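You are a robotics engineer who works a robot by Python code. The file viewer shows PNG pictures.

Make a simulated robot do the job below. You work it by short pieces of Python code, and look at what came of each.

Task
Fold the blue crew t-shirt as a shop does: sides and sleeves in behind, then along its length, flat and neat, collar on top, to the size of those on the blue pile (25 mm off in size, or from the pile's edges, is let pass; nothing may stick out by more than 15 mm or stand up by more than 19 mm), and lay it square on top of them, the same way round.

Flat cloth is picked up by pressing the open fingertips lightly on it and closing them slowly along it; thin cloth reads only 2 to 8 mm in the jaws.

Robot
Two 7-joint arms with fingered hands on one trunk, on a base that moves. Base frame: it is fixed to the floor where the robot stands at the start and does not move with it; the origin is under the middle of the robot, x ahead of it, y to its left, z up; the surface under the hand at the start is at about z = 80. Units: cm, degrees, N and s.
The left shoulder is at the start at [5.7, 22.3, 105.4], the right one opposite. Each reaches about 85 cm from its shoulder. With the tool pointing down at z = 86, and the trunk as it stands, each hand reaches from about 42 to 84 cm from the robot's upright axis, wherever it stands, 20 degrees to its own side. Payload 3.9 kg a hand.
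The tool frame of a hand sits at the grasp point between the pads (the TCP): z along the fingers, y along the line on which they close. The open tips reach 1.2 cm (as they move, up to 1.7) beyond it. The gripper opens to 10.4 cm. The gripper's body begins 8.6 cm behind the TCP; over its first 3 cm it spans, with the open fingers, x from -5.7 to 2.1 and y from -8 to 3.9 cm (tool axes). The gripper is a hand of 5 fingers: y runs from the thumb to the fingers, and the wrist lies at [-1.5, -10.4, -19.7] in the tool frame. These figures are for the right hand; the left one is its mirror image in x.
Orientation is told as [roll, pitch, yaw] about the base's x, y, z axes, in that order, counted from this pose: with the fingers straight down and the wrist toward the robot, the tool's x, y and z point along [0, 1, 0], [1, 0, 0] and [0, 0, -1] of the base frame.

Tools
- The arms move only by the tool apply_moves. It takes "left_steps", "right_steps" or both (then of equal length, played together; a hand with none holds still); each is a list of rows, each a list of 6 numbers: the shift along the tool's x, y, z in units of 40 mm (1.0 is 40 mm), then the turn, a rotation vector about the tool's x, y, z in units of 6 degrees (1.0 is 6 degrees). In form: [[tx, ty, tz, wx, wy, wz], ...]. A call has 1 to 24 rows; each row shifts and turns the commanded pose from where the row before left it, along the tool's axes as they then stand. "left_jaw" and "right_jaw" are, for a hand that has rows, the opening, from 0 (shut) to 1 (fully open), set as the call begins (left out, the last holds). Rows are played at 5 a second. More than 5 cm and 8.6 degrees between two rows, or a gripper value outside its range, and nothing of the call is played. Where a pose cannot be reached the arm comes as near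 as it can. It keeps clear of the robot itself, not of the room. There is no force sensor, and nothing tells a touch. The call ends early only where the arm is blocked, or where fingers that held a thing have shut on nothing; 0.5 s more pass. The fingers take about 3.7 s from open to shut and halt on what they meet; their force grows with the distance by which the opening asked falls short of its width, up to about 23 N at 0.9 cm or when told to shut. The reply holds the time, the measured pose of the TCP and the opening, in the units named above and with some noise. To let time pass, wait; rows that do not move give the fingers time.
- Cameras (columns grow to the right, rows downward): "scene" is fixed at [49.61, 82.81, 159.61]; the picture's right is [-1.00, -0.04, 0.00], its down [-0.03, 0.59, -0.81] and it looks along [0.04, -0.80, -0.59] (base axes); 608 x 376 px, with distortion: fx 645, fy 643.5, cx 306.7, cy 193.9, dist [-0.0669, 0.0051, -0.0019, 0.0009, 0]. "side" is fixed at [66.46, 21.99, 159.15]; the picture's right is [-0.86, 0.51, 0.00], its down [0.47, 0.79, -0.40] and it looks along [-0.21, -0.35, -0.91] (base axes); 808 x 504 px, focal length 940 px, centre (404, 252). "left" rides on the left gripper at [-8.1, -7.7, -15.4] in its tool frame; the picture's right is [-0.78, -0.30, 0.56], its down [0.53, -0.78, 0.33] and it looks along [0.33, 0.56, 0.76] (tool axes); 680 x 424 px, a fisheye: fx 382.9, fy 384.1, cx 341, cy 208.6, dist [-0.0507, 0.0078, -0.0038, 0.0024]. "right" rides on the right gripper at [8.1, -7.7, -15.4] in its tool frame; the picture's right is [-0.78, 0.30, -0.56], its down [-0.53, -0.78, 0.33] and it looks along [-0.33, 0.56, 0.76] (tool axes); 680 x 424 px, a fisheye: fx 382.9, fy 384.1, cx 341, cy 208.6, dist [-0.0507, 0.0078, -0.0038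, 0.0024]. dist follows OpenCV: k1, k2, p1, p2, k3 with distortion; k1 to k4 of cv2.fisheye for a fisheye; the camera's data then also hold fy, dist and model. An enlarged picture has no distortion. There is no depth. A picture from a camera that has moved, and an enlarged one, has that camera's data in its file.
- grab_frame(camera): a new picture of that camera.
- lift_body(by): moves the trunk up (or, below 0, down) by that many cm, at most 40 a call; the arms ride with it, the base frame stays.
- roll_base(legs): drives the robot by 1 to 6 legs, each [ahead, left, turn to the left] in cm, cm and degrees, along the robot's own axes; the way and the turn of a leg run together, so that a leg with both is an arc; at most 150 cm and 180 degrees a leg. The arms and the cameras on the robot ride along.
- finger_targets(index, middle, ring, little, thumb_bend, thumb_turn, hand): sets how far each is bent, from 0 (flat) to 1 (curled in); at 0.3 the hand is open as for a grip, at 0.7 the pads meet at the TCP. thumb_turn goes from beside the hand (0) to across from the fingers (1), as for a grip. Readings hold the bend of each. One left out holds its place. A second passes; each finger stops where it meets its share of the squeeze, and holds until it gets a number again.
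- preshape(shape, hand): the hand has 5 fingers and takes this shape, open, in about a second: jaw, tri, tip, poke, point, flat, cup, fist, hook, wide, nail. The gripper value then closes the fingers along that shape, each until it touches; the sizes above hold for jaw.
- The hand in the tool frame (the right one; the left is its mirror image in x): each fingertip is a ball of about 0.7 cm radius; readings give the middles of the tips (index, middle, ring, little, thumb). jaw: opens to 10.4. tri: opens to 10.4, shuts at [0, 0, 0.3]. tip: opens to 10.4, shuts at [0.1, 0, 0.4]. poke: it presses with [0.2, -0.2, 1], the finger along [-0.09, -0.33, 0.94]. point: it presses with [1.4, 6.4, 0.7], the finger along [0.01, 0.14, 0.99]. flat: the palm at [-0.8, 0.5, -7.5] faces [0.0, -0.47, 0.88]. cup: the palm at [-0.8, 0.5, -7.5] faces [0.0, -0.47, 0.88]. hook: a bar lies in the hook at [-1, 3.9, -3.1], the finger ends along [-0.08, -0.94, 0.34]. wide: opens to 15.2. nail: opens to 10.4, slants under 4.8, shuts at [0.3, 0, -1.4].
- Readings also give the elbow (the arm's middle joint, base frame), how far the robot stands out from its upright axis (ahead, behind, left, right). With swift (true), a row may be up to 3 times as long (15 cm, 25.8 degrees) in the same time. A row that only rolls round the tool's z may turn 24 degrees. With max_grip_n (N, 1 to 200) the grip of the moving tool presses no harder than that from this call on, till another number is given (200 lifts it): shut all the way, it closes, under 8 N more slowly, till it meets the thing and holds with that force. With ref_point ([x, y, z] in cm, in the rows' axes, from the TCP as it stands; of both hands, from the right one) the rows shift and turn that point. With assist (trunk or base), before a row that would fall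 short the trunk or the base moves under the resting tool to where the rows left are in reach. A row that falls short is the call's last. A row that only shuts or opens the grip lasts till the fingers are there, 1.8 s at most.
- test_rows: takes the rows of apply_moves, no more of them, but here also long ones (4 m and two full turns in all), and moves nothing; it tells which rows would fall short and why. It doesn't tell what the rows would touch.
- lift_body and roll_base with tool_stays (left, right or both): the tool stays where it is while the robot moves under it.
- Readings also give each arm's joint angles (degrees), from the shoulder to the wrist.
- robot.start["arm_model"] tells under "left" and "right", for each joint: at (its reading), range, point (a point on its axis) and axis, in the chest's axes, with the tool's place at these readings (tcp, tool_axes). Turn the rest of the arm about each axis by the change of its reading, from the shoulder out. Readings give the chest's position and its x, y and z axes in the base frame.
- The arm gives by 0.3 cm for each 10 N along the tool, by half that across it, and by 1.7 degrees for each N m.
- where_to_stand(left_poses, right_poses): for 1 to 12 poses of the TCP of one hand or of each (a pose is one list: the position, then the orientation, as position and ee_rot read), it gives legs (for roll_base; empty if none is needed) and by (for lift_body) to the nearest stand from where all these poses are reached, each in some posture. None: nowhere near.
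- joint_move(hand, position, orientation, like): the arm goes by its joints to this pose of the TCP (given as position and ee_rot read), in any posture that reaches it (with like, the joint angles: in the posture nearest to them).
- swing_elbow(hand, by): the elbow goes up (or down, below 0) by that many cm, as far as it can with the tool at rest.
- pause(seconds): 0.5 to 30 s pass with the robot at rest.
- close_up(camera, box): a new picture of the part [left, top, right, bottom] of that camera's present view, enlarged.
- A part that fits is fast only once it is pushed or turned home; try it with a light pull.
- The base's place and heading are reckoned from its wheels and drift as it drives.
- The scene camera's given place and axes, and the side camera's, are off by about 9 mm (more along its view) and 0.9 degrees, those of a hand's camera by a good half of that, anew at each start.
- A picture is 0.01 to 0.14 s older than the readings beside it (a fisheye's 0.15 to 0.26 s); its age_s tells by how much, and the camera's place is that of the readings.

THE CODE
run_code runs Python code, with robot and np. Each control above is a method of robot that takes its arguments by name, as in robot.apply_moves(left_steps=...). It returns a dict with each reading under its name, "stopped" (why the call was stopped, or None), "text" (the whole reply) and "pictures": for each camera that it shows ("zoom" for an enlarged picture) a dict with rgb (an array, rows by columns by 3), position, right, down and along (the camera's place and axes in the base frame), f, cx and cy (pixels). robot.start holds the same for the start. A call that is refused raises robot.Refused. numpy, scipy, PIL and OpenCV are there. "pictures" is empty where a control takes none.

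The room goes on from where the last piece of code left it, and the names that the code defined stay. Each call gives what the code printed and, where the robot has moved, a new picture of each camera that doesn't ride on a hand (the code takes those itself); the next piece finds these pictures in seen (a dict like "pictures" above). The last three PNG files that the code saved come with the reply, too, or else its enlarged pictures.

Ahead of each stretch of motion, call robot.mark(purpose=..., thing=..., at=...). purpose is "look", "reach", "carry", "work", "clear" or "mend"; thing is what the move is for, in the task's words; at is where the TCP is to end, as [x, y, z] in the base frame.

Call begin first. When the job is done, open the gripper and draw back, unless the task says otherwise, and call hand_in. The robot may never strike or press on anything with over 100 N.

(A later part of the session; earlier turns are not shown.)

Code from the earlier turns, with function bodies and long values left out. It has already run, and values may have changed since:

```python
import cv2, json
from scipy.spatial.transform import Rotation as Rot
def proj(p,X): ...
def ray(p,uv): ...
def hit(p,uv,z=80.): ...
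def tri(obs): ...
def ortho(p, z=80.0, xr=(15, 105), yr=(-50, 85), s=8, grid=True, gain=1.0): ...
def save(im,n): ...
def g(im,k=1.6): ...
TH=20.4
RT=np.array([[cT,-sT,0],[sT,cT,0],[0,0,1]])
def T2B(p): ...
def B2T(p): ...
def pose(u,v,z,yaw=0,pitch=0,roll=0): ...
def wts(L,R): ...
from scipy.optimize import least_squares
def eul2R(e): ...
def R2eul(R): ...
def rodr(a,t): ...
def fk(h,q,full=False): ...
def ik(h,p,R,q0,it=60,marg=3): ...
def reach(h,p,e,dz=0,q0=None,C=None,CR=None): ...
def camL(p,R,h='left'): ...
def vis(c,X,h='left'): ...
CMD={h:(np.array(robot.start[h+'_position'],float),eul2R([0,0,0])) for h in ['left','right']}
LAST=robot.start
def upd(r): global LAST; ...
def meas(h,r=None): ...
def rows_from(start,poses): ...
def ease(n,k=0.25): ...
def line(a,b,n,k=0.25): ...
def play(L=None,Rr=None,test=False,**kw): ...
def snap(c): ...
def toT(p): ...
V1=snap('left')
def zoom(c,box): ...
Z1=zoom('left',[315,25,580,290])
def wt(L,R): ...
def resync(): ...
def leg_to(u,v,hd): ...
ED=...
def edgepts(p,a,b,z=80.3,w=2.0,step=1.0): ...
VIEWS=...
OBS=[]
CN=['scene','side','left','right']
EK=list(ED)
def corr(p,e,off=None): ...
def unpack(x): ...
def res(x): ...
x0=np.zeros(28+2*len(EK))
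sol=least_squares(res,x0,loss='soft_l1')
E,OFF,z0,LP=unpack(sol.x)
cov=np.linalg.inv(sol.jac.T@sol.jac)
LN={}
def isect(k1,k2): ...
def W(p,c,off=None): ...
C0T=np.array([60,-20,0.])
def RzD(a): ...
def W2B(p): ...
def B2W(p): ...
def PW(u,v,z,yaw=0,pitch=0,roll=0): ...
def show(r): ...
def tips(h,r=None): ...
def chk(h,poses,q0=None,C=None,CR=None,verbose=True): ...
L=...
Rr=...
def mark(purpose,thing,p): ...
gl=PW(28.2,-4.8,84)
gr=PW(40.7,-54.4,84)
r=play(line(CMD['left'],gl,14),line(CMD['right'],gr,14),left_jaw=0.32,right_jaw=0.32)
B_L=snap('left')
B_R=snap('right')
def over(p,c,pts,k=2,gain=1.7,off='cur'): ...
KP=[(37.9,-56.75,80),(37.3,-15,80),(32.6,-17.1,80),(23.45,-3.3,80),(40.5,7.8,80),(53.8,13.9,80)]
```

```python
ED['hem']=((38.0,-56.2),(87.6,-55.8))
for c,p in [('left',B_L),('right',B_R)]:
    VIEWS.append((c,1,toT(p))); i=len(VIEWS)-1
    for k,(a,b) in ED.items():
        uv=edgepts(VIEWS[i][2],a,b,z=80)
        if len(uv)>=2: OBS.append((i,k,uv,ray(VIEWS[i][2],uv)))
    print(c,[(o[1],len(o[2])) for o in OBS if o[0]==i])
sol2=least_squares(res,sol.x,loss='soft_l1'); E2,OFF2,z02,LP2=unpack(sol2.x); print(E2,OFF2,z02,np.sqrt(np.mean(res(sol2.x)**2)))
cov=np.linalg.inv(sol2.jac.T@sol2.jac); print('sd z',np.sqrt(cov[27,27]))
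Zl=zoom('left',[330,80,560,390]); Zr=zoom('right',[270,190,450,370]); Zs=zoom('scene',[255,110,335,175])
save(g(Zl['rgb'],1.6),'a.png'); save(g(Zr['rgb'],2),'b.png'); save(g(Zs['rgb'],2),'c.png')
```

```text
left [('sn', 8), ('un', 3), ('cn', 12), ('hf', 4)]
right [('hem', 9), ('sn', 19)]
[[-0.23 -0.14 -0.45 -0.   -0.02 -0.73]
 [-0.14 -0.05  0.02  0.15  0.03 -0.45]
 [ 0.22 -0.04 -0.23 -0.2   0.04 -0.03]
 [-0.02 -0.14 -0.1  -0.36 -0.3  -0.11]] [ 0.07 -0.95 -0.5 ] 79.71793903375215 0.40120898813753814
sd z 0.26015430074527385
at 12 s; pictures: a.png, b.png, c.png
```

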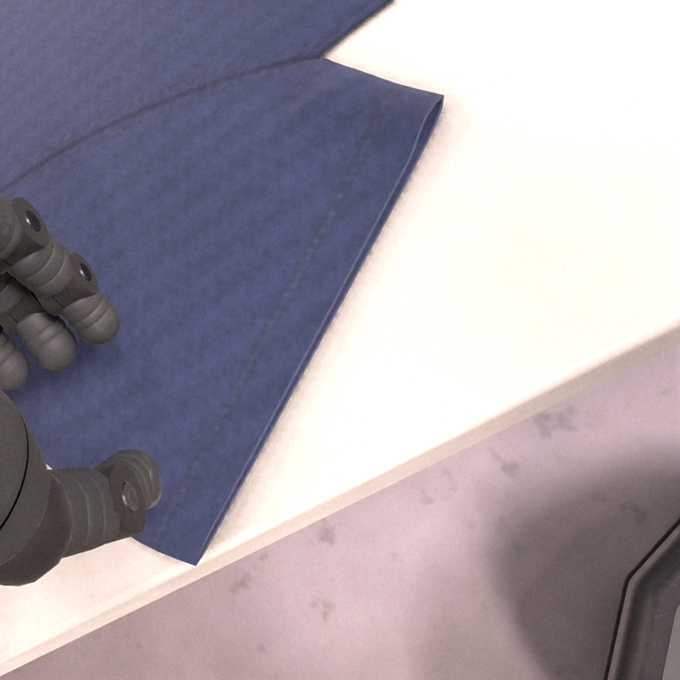

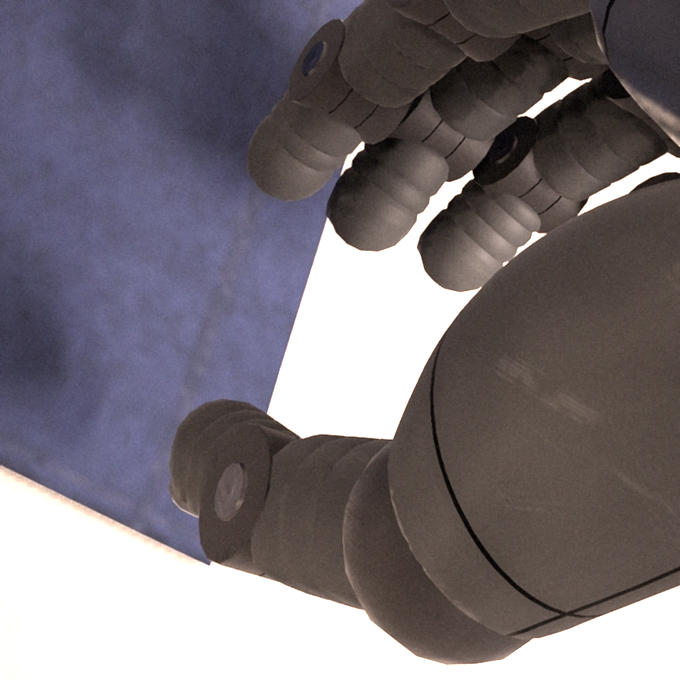

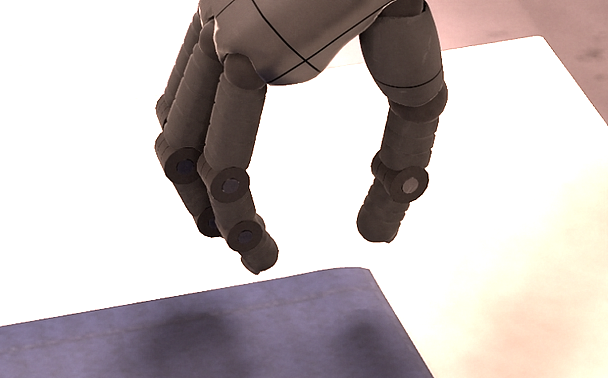

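```python
E,OFF,z0,LP=E2,OFF2,z02,LP2
for k,o in zip(EK,LP):
    a,b=np.array(ED[k],float); t=(b-a)/np.linalg.norm(b-a); n=np.array([-t[1],t[0]]); LN[k]=(a+n*o[0],b+n*o[1])
print(isect('hem','sn'),isect('hem','sf'),isect('sn','un'),hit(W(Zl,'left',OFF),[(197,565),(443,97),(205,572),(670,330)],79.9),hit(W(Zr,'right',OFF),[(210,565)],80))
gl=PW(28.2,-4.9,81.0); gr=PW(40.7,-54.3,81.0)
mark('reach','near sleeve and near hem corner of the blue crew t-shirt',gl[0])
r=play(line(CMD['left'],gl,5),line(CMD['right'],gr,5))
for h in ['left','right']: print(r[h+'_fingertips'],r[h+'_bend'])
Zl=zoom('left',[270,190,450,370]); Zr=zoom('right',[270,190,450,370]); Zs=zoom('scene',[255,120,335,185])
save(g(Zl['rgb'],1.8),'a.png'); save(g(Zr['rgb'],2),'b.png'); save(g(Zs['rgb'],2),'c.png')
```

```text
[ 38.03 -57.29] [ 88.14 -56.49] [ 37.37 -15.19] [[ 23.86  -4.12  79.9 ]
 [ 32.81 -17.27  79.9 ]
 [ 23.6   -4.28  79.9 ]
 [ 24.09 -17.49  79.9 ]] [[ 37.98 -57.06  80.  ]]
t 13.9 stopped None
left W [28.28 -4.8  81.24] rot [ 0.  -0.4 -0.1] open 3.41 err [0.08 0.1  0.24] q [77.6, 68.4, -122.2, 136.0, 9.1, -63.2, 97.3]
right W [ 40.57 -54.33  81.28] rot [ 0.1 -0.1  0. ] open 3.38 err [-0.13 -0.04  0.28] q [64.9, 60.3, -93.5, 114.7, -151.9, 56.9, -104.4]
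base W [ -4.21 -29.18] -0.1 chest [ -6.28 -29.46 119.38] 1.5
[[-0.56, 2.32, 0.37], [1.11, 2.26, 0.44], [2.65, 2.51, -0.03], [4.26, 2.63, -1.18], [-0.04, -2.54, 0.34]] [0.58, 0.58, 0.57, 0.57, 0.56, 1.0]
[[0.63, 2.41, 0.33], [-1.1, 2.42, 0.36], [-2.67, 2.39, 0.0], [-4.21, 2.67, -1.21], [0.01, -2.46, 0.3]] [0.57, 0.57, 0.57, 0.57, 0.57, 1.0]
at 14 s; pictures: scene, side, a.png, b.png, c.png
```

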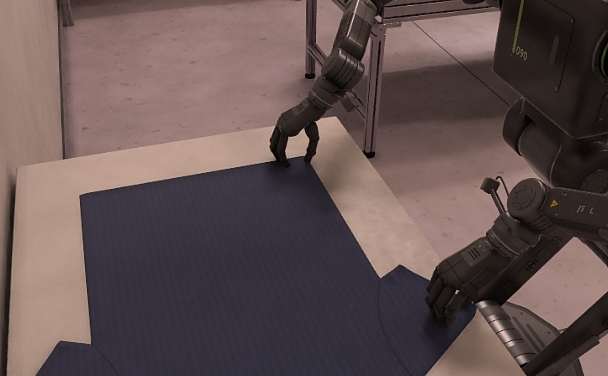

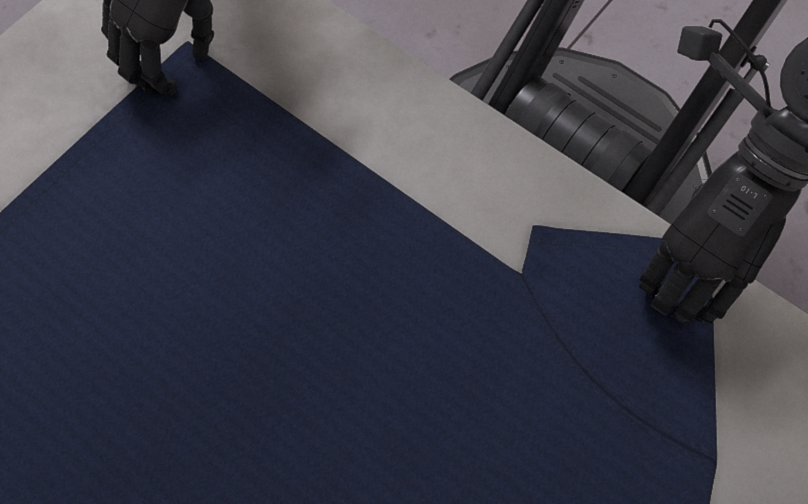

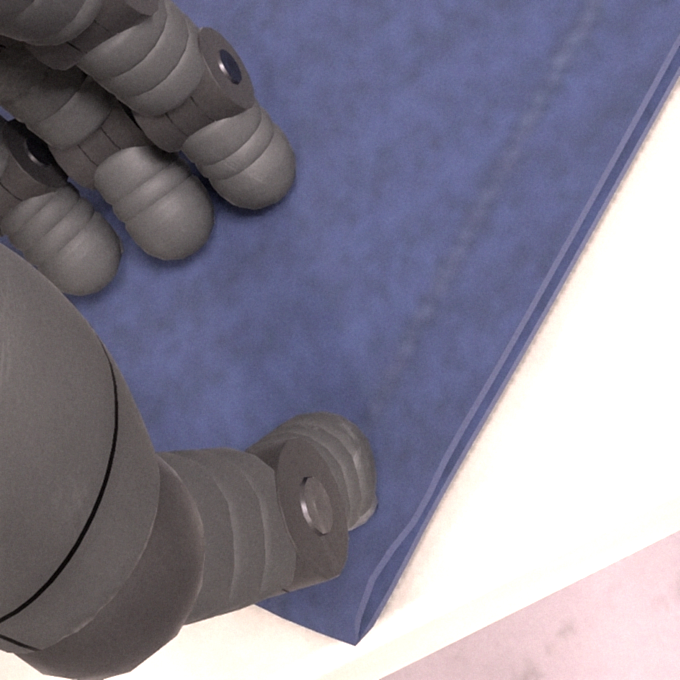

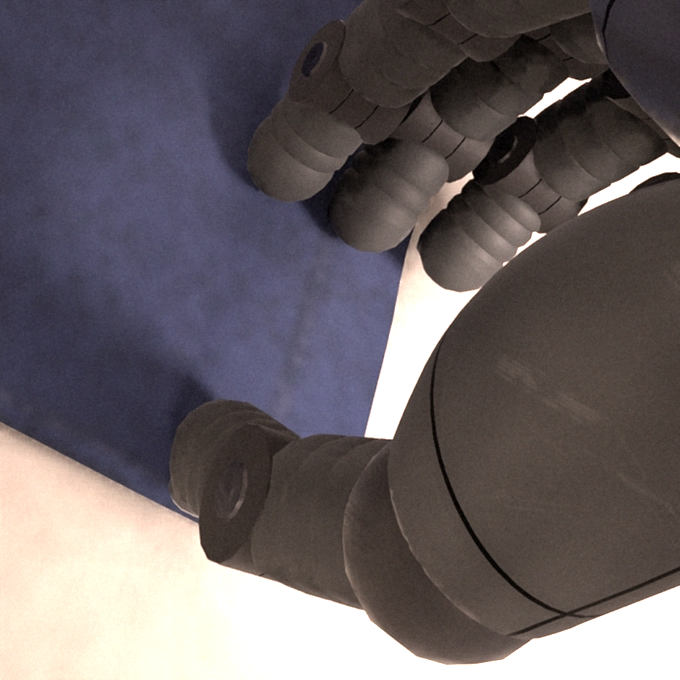

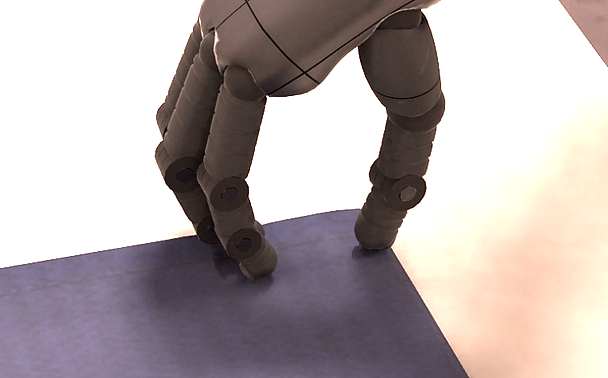

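```python
mark('work','pinch the near sleeve and hem corner',gl[0])
r=play([CMD['left']]*7,[CMD['right']]*7,left_jaw=0.0,right_jaw=0.0)
for h in ['left','right']: print(r[h+'_fingertips'],r[h+'_bend'])
Zl=zoom('left',[270,190,450,370]); Zr=zoom('right',[250,190,430,370]); Zs=zoom('scene',[255,120,335,185])
save(g(Zl['rgb'],1.8),'a.png'); save(g(Zr['rgb'],2),'b.png'); save(g(Zs['rgb'],2),'c.png')
```

```text
t 17.5 stopped None
left W [28.28 -4.89 81.31] rot [-0.1 -0.3 -0.2] open 0.0 err [0.08 0.01 0.31] q [77.7, 68.3, -122.2, 136.0, 9.4, -63.2, 97.2]
right W [ 40.6  -54.27  81.35] rot [ 0.1 -0.1  0.1] open 0.0 err [-0.1   0.03  0.35] q [65.0, 60.2, -93.4, 114.7, -151.7, 56.9, -104.5]
base W [ -4.21 -29.18] -0.1 chest [ -6.29 -29.47 119.38] 1.5
[[-0.61, 0.21, 0.42], [1.26, 0.27, 0.39], [2.71, -0.04, 0.1], [4.29, 0.19, -1.17], [0.13, -0.93, 0.47]] [0.7, 0.71, 0.72, 0.72, 0.7, 1.0]
[[0.59, 0.4, 0.56], [-1.09, 0.52, 0.38], [-2.69, -0.04, 0.14], [-4.25, 0.25, -1.21], [0.02, -0.96, 0.46]] [0.68, 0.71, 0.72, 0.72, 0.7, 1.0]
at 18 s; pictures: scene, side, a.png, b.png, c.png
```

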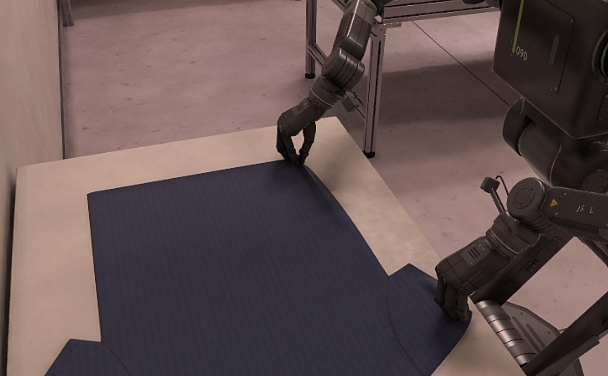

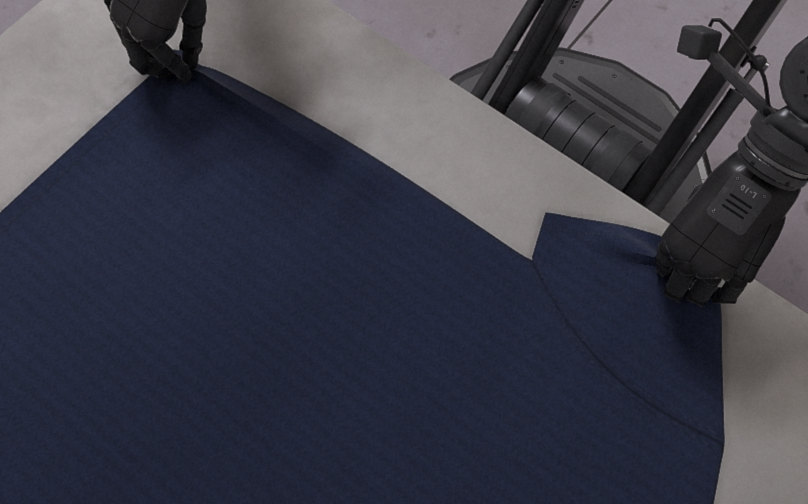

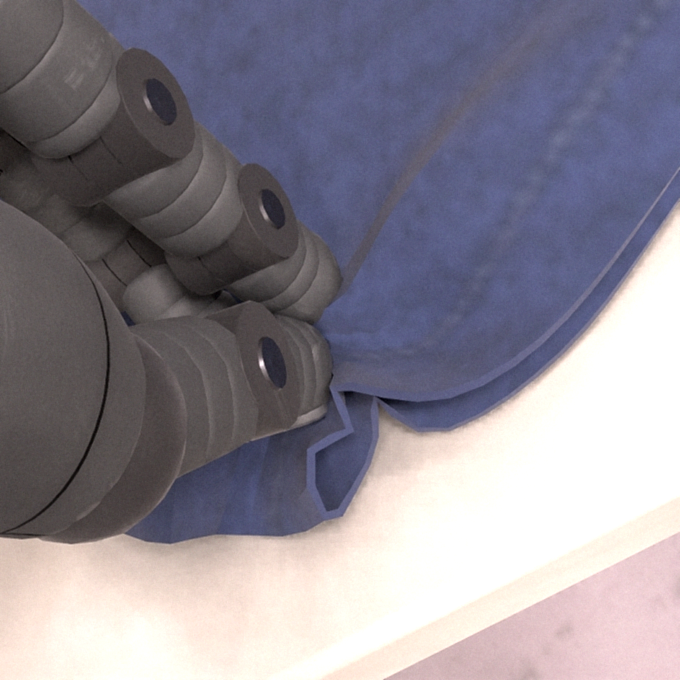

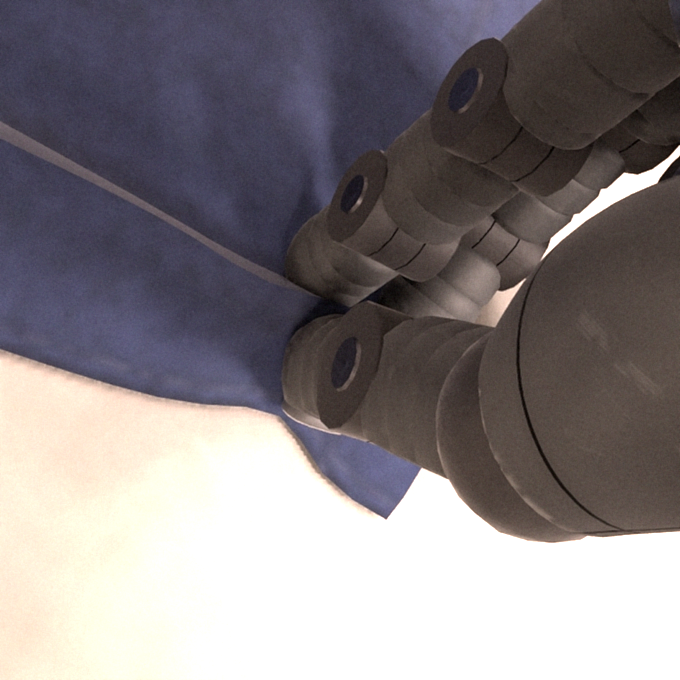

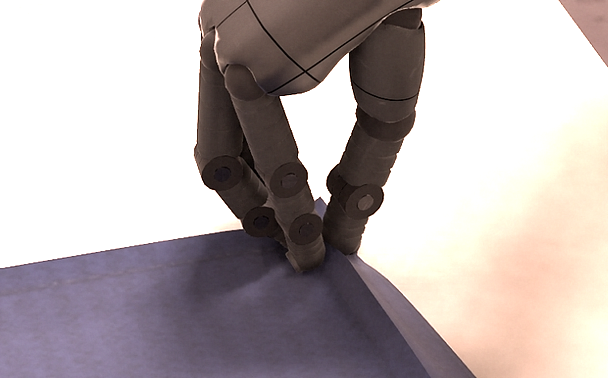

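```python
def WW(c):
    p=snap(c); return W(p,c,OFF if c in('left','right') else None)
def fitedge(ps,a,b,z=80.2,w=3.0):
    X=[]
    for p in ps:
        uv=edgepts(p,a,b,z=z,w=w)
        if len(uv): X.append(hit(p,uv,z)[:,:2])
    return np.vstack(X) if X else np.zeros((0,2))
ws,wd,wl,wr=[WW(c) for c in ['scene','side','left','right']]
for nm,p in [('scene',ws),('left',wl),('right',wr)]:
    print(nm,fitedge([p],(86,-56),(85,-14))[::4].T)
print(fitedge([wd],(35.5,-45),(35.3,-15))[::4].T)
save(ortho(ws,z=80.1,xr=(18,106),yr=(-66,22),s=12,gain=1.8),'a.png')
save(ortho(wd,z=80.1,xr=(18,106),yr=(-66,22),s=12,gain=1.8),'b.png')
save(ortho(wl,z=80.1,xr=(18,106),yr=(-66,22),s=12,gain=1.6),'c.png')
```

```text
scene [[ 86.12  86.04  85.98]
 [-27.79 -22.79 -16.79]]
left []
right []
[[ 37.38  37.02  36.67  36.43  36.24  36.1   35.99]
 [-42.78 -38.79 -34.79 -30.79 -26.79 -22.8  -18.8 ]]
at 18 s; pictures: a.png, b.png, c.png
```

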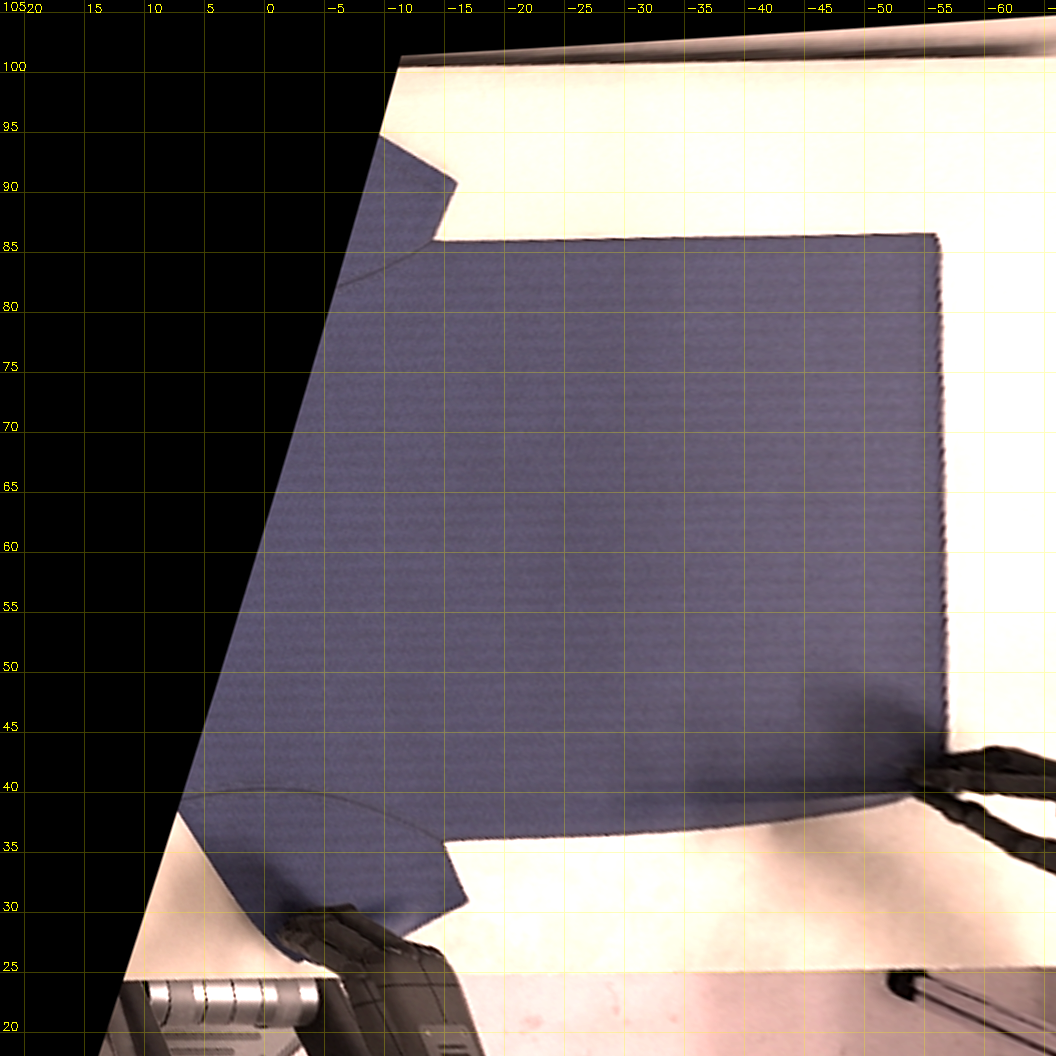

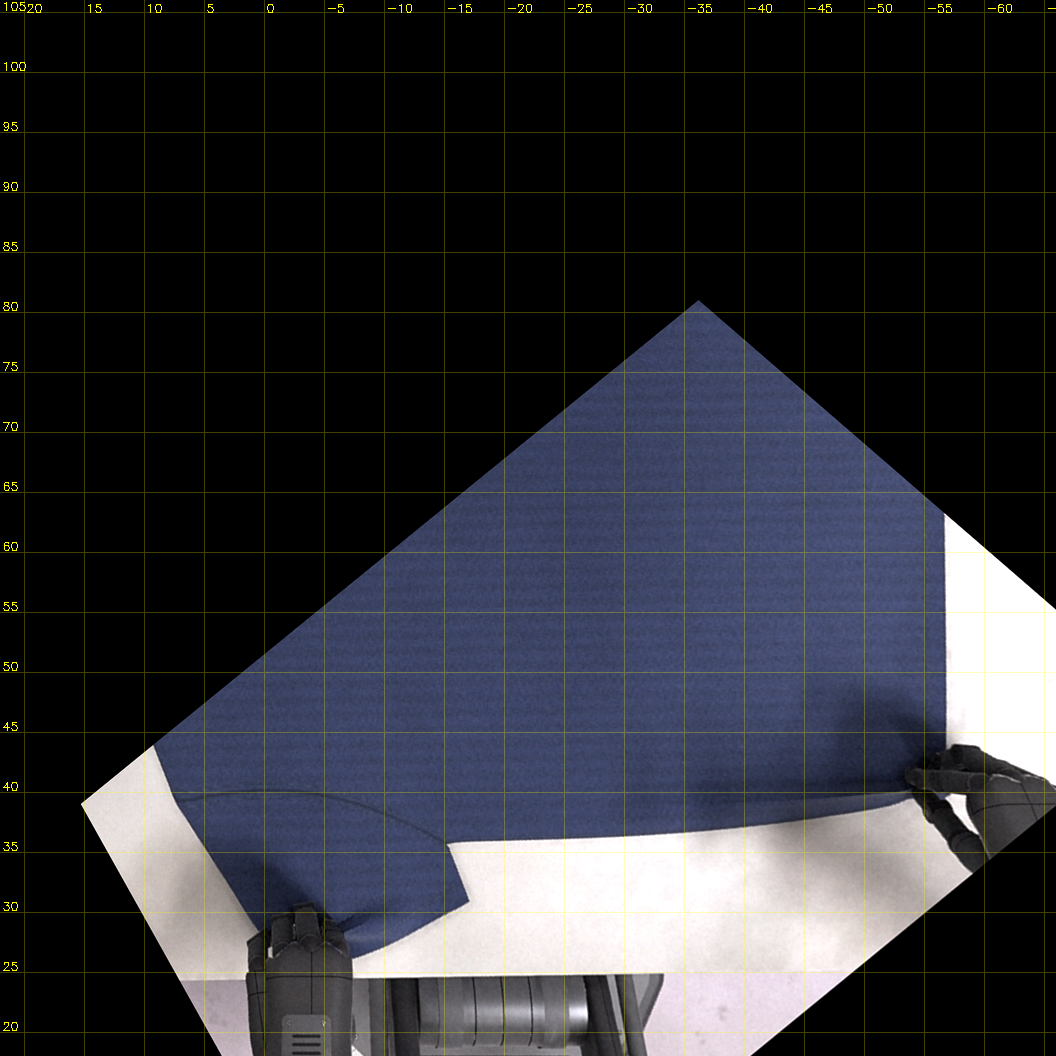

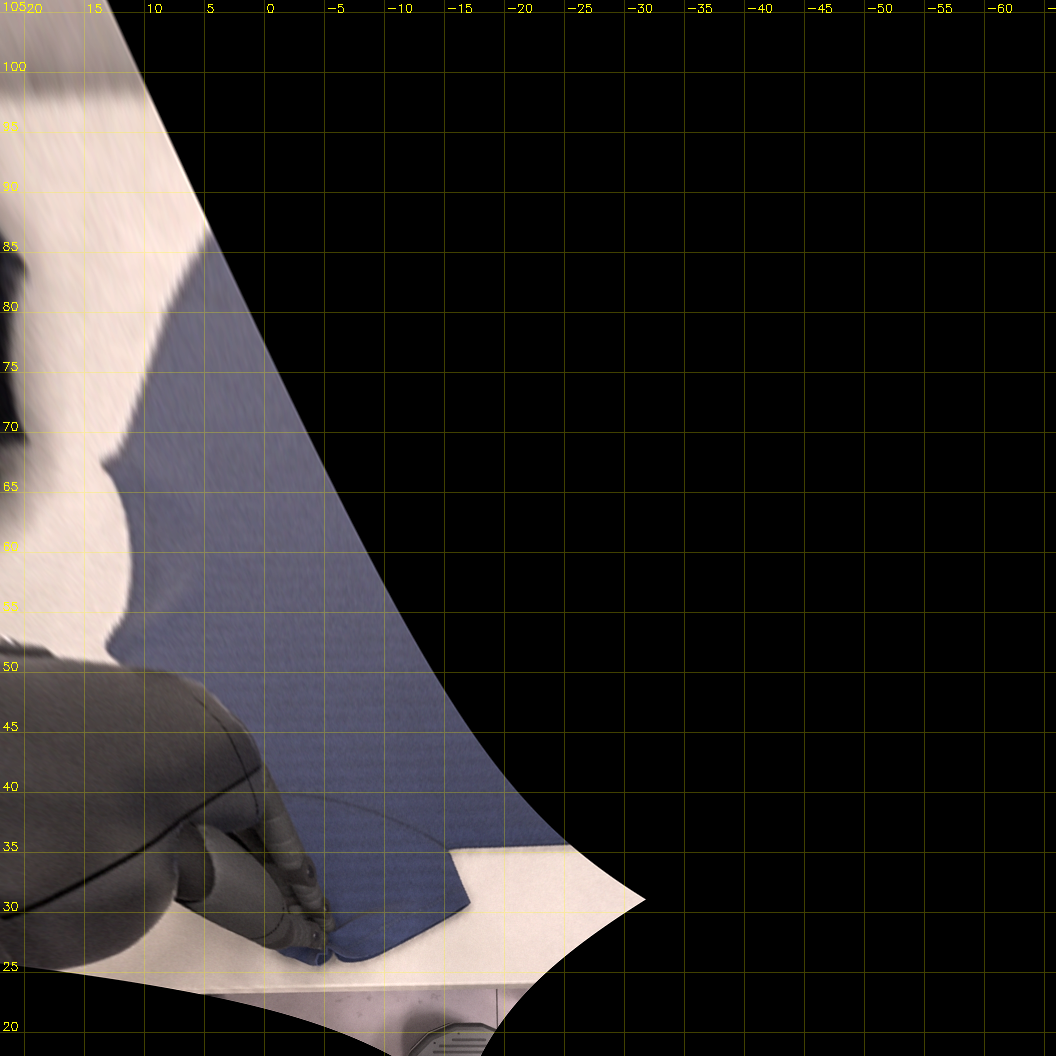

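```python
def arc(u0,u1,v0,v1,z0_,z1_,H,phis,p=1.6,yaw=(0,0),pitch=(0,0)):
    out=[]
    for ph in phis:
        c,s=np.cos(ph),np.sin(ph); k=(abs(c)**p+abs(s)**p)**(-1/p); f=(1-k*c)/2; t=ph/np.pi
        zb=z0_+(z1_-z0_)*f
        out.append(PW(u0+(u1-u0)*f,v0+(v1-v0)*f,zb+(H-(z0_+z1_)/2)*k*s,yaw=yaw[0]+(yaw[1]-yaw[0])*t,pitch=pitch[0]+(pitch[1]-pitch[0])*t))
    return out
ph=ease(12)*np.pi*0.5
L=arc(28.2,64.9,-4.9,-4.4,81.3,82.3,98.0,ph); Rr=arc(40.7,54.0,-54.3,-54.1,81.3,82.3,87.0,ph)
mark('work','fold the near side and sleeve in',PW(64.9,-4.4,82.3)[0])
r=play(L,Rr)
wl=snap('left'); wr=snap('right')
save(np.vstack([g(wl['rgb'],1.6),g(wr['rgb'],1.6)]),'a.png')
Zs=zoom('scene',[230,100,520,376]); save(g(Zs['rgb'],2),'b.png')
```

```text
t 21.1 stopped None
left W [46.46 -4.65 97.97] rot [ 0.  -0.1 -0.1] open 0.0 err [-0.09  0.   -0.03] q [103.7, 58.1, -108.1, 112.7, 59.3, -60.8, 64.9]
right W [ 47.17 -54.28  87.17] rot [-0.   0.1  0. ] open 0.0 err [-0.17 -0.08  0.17] q [75.2, 55.9, -91.7, 106.4, -137.1, 58.2, -115.0]
base W [ -4.21 -29.18] -0.1 chest [ -6.11 -29.46 119.37] 1.6
at 22 s; pictures: scene, side, a.png, b.png
```

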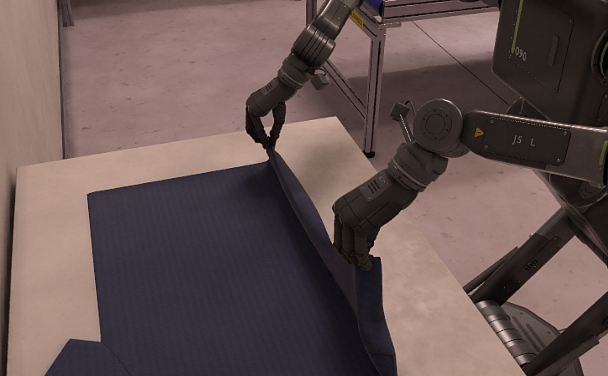

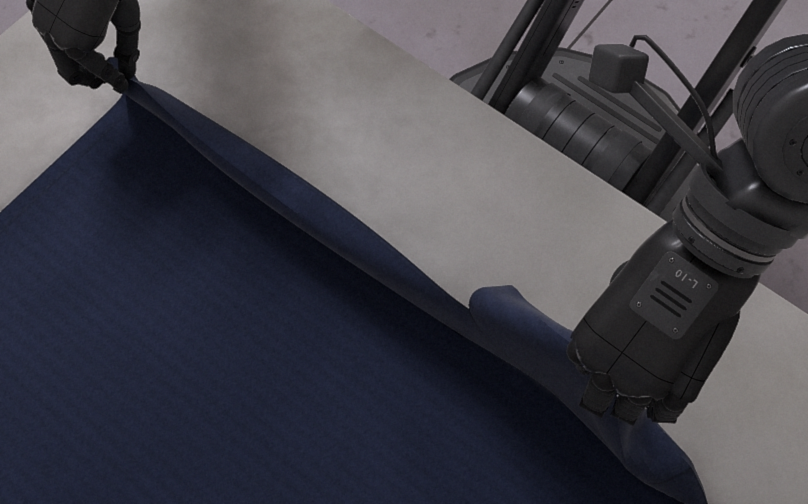

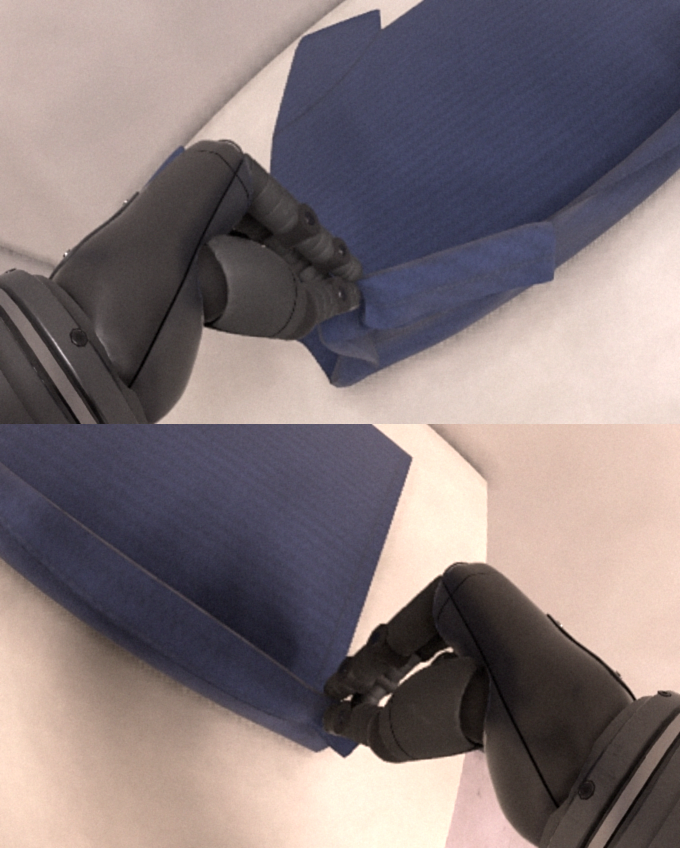

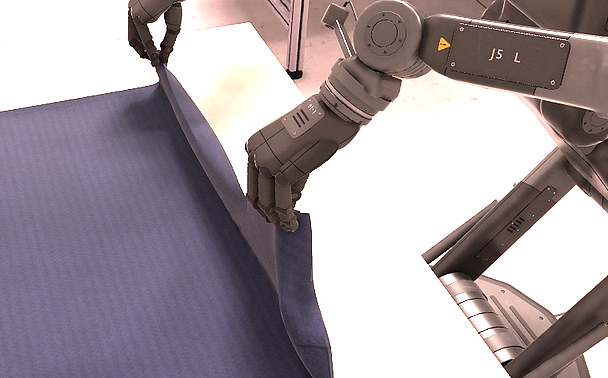

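```python
ph=np.pi*0.5+ease(12)*np.pi*0.5
L=arc(28.2,64.9,-4.9,-4.4,81.3,82.5,98.0,ph); Rr=arc(40.7,54.0,-54.3,-54.1,81.3,82.5,87.0,ph)
r=play(L,Rr)
def look(xr=(36,96),yr=(-64,22),z=80.6,cams=('scene','side'),s=12):
    for c,n in zip(cams,'abc'):
        save(ortho(WW(c),z=z,xr=xr,yr=yr,s=s,gain=2.0 if c!='left' else 1.7),n+'.png')
look()
wl=snap('left'); wr=snap('right')
save(np.vstack([g(wl['rgb'],1.6),g(wr['rgb'],1.6)]),'c.png')
```

```text
t 24.6 stopped None
left W [64.89 -4.4  82.52] rot [ 0.  -0.1 -0.1] open 0.0 err [-0.01  0.    0.02] q [80.9, 26.8, -105.5, 48.6, 73.5, -35.5, 36.6]
right W [ 53.93 -54.16  82.68] rot [0.  0.1 0.1] open 0.0 err [-0.07 -0.06  0.18] q [72.7, 45.6, -92.0, 86.4, -134.9, 49.6, -121.4]
base W [ -4.21 -29.18] -0.1 chest [ -5.97 -29.5  119.41] 1.6
at 25 s; pictures: scene, side, a.png, b.png, c.png
```

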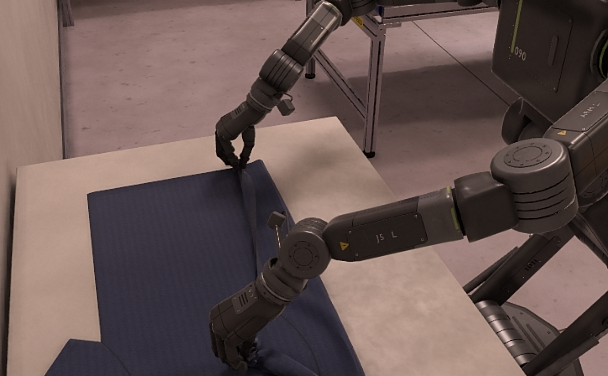

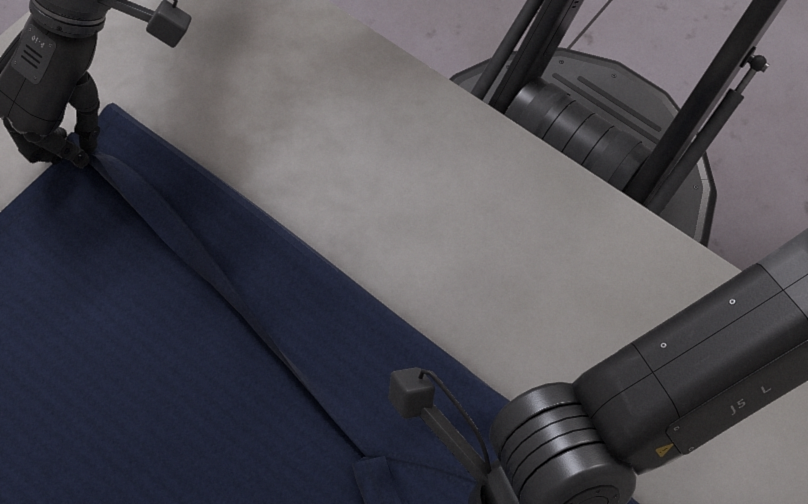

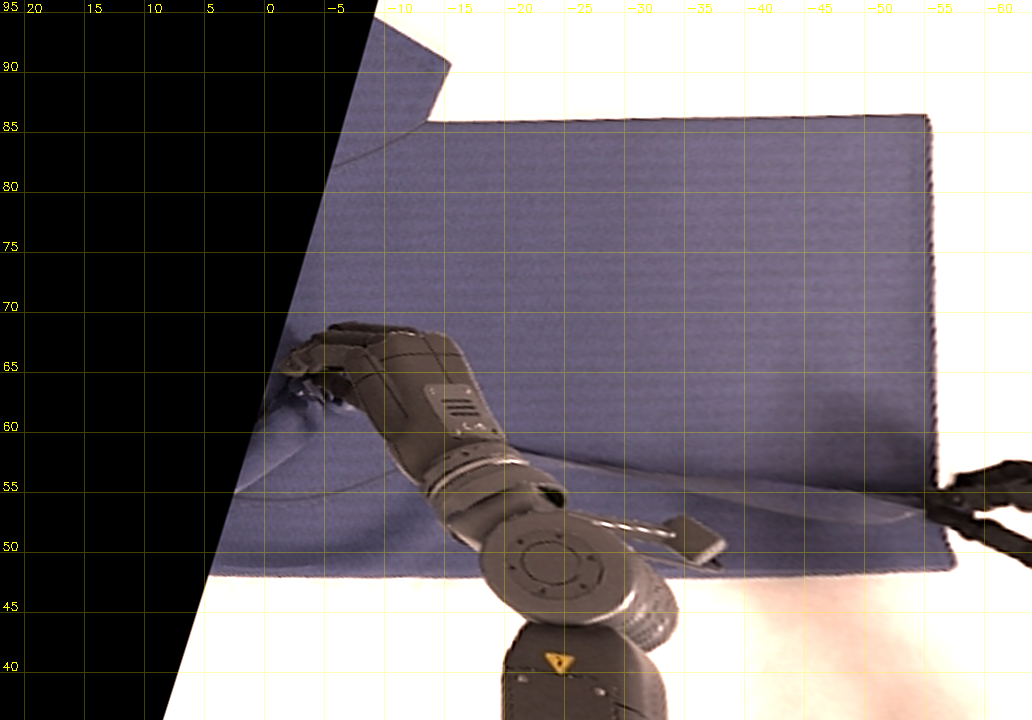

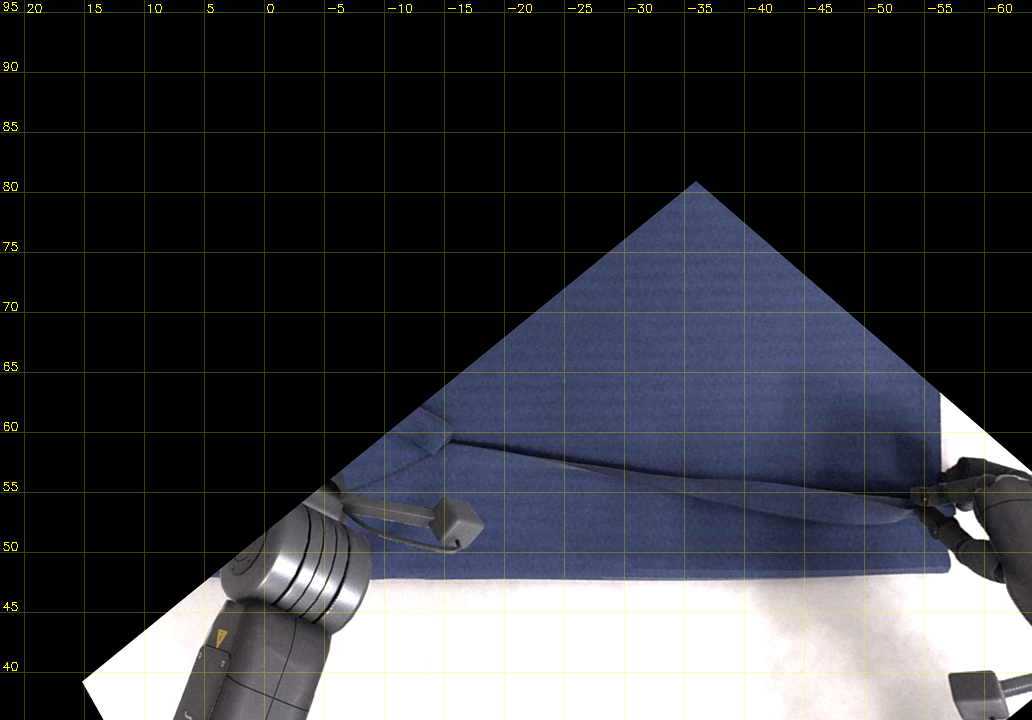

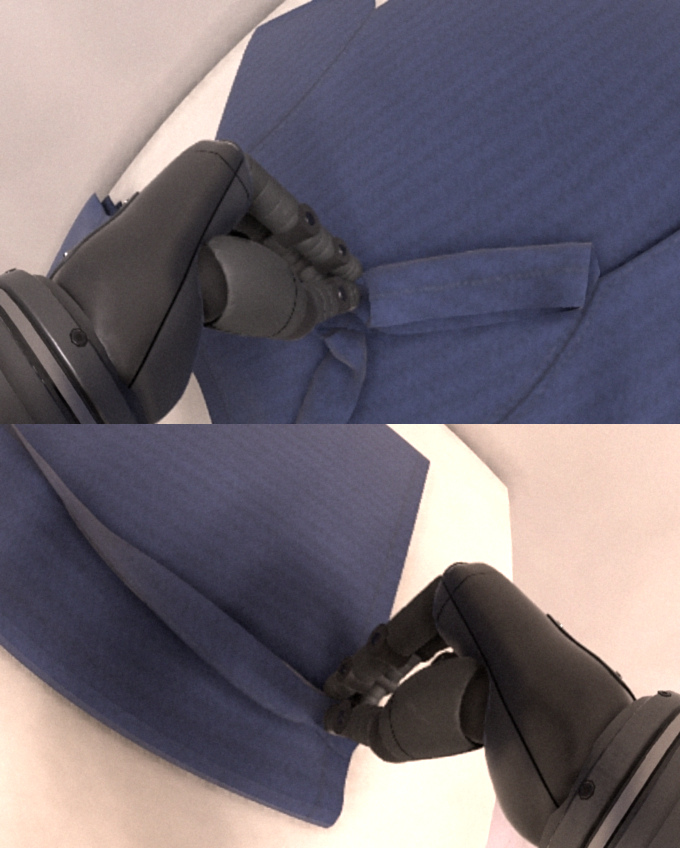

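```python
r=play(line(CMD['left'],PW(63.1,-4.4,82.2),3),line(CMD['right'],PW(52.7,-54.2,82.1),3))
wd=WW('side'); print(fitedge([wd],(48,-56),(47.5,-10),z=80.6)[::5].T)
mark('clear','near side of the blue crew t-shirt',PW(65.3,-4.4,82.2)[0])
r=play(line(CMD['left'],PW(65.3,-4.4,82.2),8),line(CMD['right'],PW(54.9,-54.2,82.1),8),left_jaw=0.42,right_jaw=0.42)
wd=WW('side'); print(fitedge([wd],(48,-56),(47.5,-10),z=80.6)[::5].T)
look(cams=('side',))
wl=snap('left'); wr=snap('right')
save(np.vstack([g(wl['rgb'],1.6),g(wr['rgb'],1.6)]),'c.png')
```

```text
t 26.2 stopped None
left W [63.05 -4.35 82.27] rot [ 0.1 -0.1 -0.1] open 0.0 err [-0.05  0.05  0.07] q [82.7, 30.2, -109.3, 56.5, 69.0, -34.9, 44.8]
right W [ 52.6  -54.25  82.22] rot [-0.   0.1  0. ] open 0.0 err [-0.1  -0.05  0.12] q [71.6, 47.2, -92.1, 89.3, -137.0, 50.0, -119.3]
base W [ -4.21 -29.18] -0.1 chest [ -5.99 -29.49 119.45] 1.6
[[ 47.87  47.76  47.72  47.68  47.56  47.54  47.6   47.65]
 [-54.8  -49.8  -44.8  -39.8  -34.8  -29.8  -24.8  -19.8 ]]
t 28.3 stopped None
left W [65.26 -4.38 82.25] rot [ 0.1 -0.1 -0.1] open 4.43 err [-0.04  0.02  0.05] q [80.8, 25.6, -106.5, 46.3, 75.7, -34.7, 35.0]
right W [ 54.77 -54.28  82.26] rot [0.  0.1 0.1] open 4.43 err [-0.12 -0.08  0.16] q [72.4, 44.4, -92.0, 83.6, -134.2, 48.4, -122.7]
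base W [ -4.21 -29.18] -0.1 chest [ -5.98 -29.49 119.45] 1.6
[[ 48.01  47.89  47.77  47.69  47.57  47.53  47.59  47.64  47.64]
 [-54.79 -49.8  -44.8  -39.8  -34.8  -29.8  -24.8  -19.8  -14.8 ]]
at 28 s; pictures: scene, side, a.png, c.png
```

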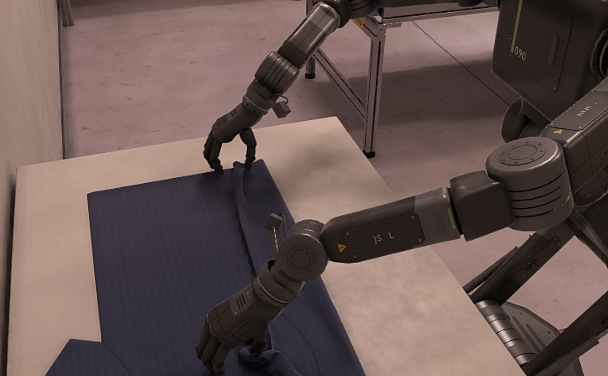

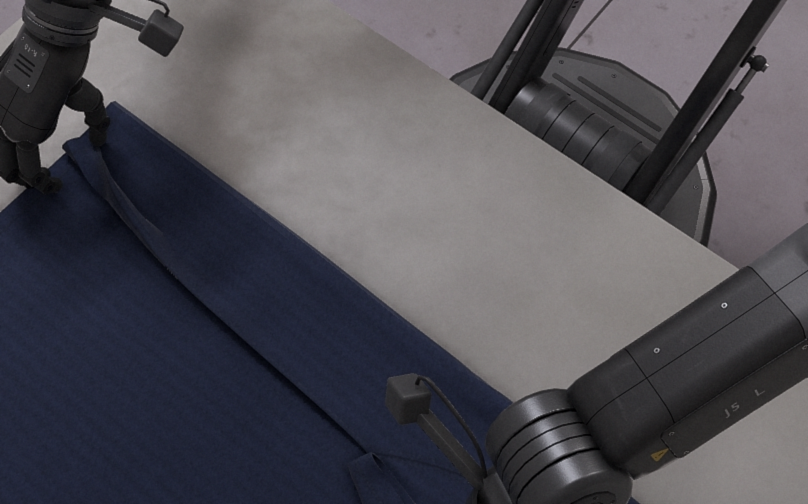

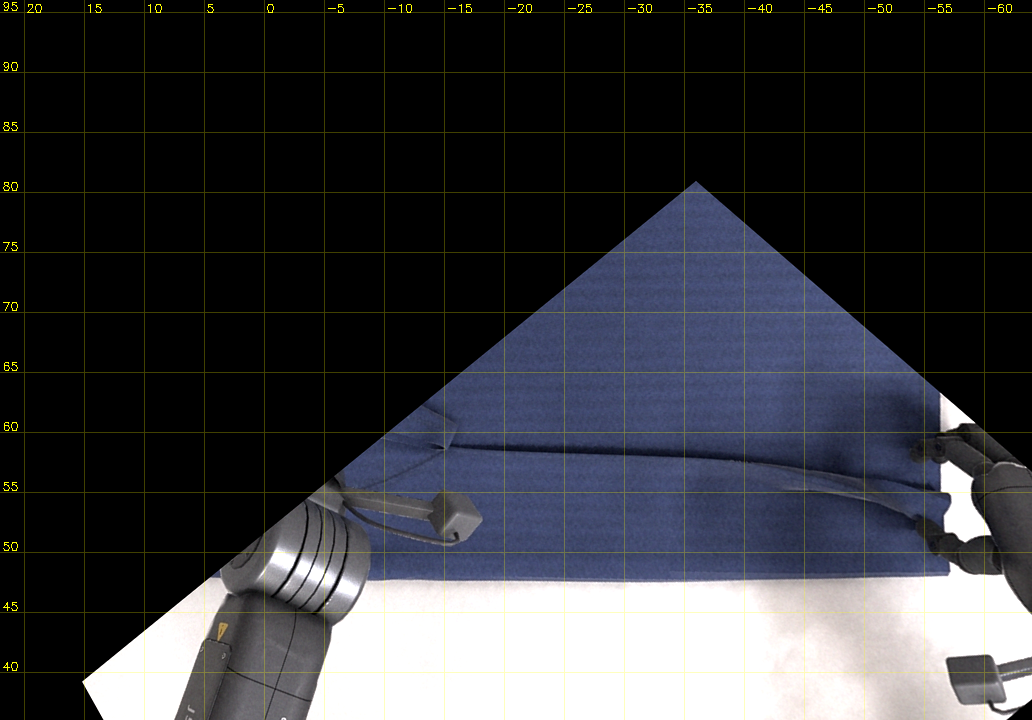

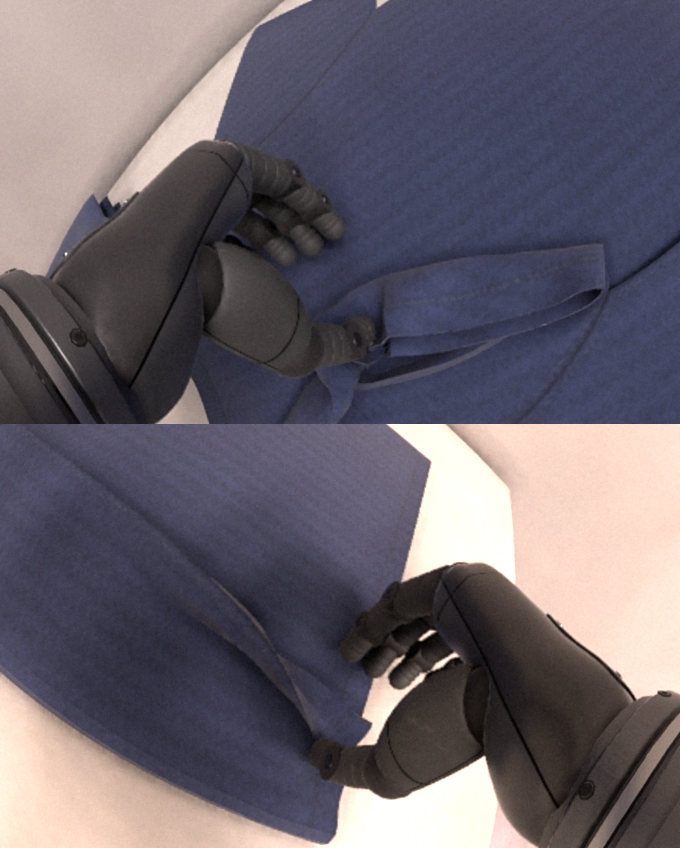

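```python
L=line(CMD['left'],PW(72.5,-4.2,82.6,pitch=-16),9)+line(PW(72.5,-4.2,82.6,pitch=-16),PW(73.5,-4,88,pitch=-16),4)
Rr=line(CMD['right'],PW(62.5,-54.2,82.2),9)+line(PW(62.5,-54.2,82.2),PW(64,-54.2,88),4)
e1,_=chk('left',L); e2,_=chk('right',Rr)
if max(e1,e2)<0.15:
    mark('work','smooth the folded near edge and cuff',L[-1][0])
    r=play(L,Rr)
    look(cams=('side','scene'))
    wl=snap('left'); wr=snap('right')
    save(np.vstack([g(wl['rgb'],1.6),g(wr['rgb'],1.6)]),'c.png')
```

```text
left [np.float64(0.0), np.float64(0.0), np.float64(0.0), np.float64(0.0), np.float64(0.0), np.float64(0.0), np.float64(0.0), np.float64(0.0), np.float64(0.0), np.float64(0.0), np.float64(0.0), np.float64(0.0), np.float64(0.0)] [  80.   17. -102.   26.   78.  -22.   25.]
right [np.float64(0.0), np.float64(0.0), np.float64(0.0), np.float64(0.0), np.float64(0.0), np.float64(0.0), np.float64(0.0), np.float64(0.0), np.float64(0.0), np.float64(0.0), np.float64(0.0), np.float64(0.0), np.float64(0.0)] [  80.   32.  -90.   58. -117.   48. -143.]
t 32.1 stopped None
left W [73.51 -3.94 88.06] rot [ -0.  -16.    0.2] open 4.43 err [0.01 0.06 0.06] q [79.9, 18.2, -100.3, 29.1, 73.1, -22.8, 28.9]
right W [ 63.85 -54.26  88.12] rot [0.  0.1 0.1] open 4.43 err [-0.15 -0.06  0.12] q [79.7, 32.5, -89.4, 59.5, -117.6, 48.3, -142.6]
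base W [ -4.21 -29.18] -0.1 chest [ -5.92 -29.49 119.45] 1.7
at 32 s; pictures: scene, side, a.png, b.png, c.png
```

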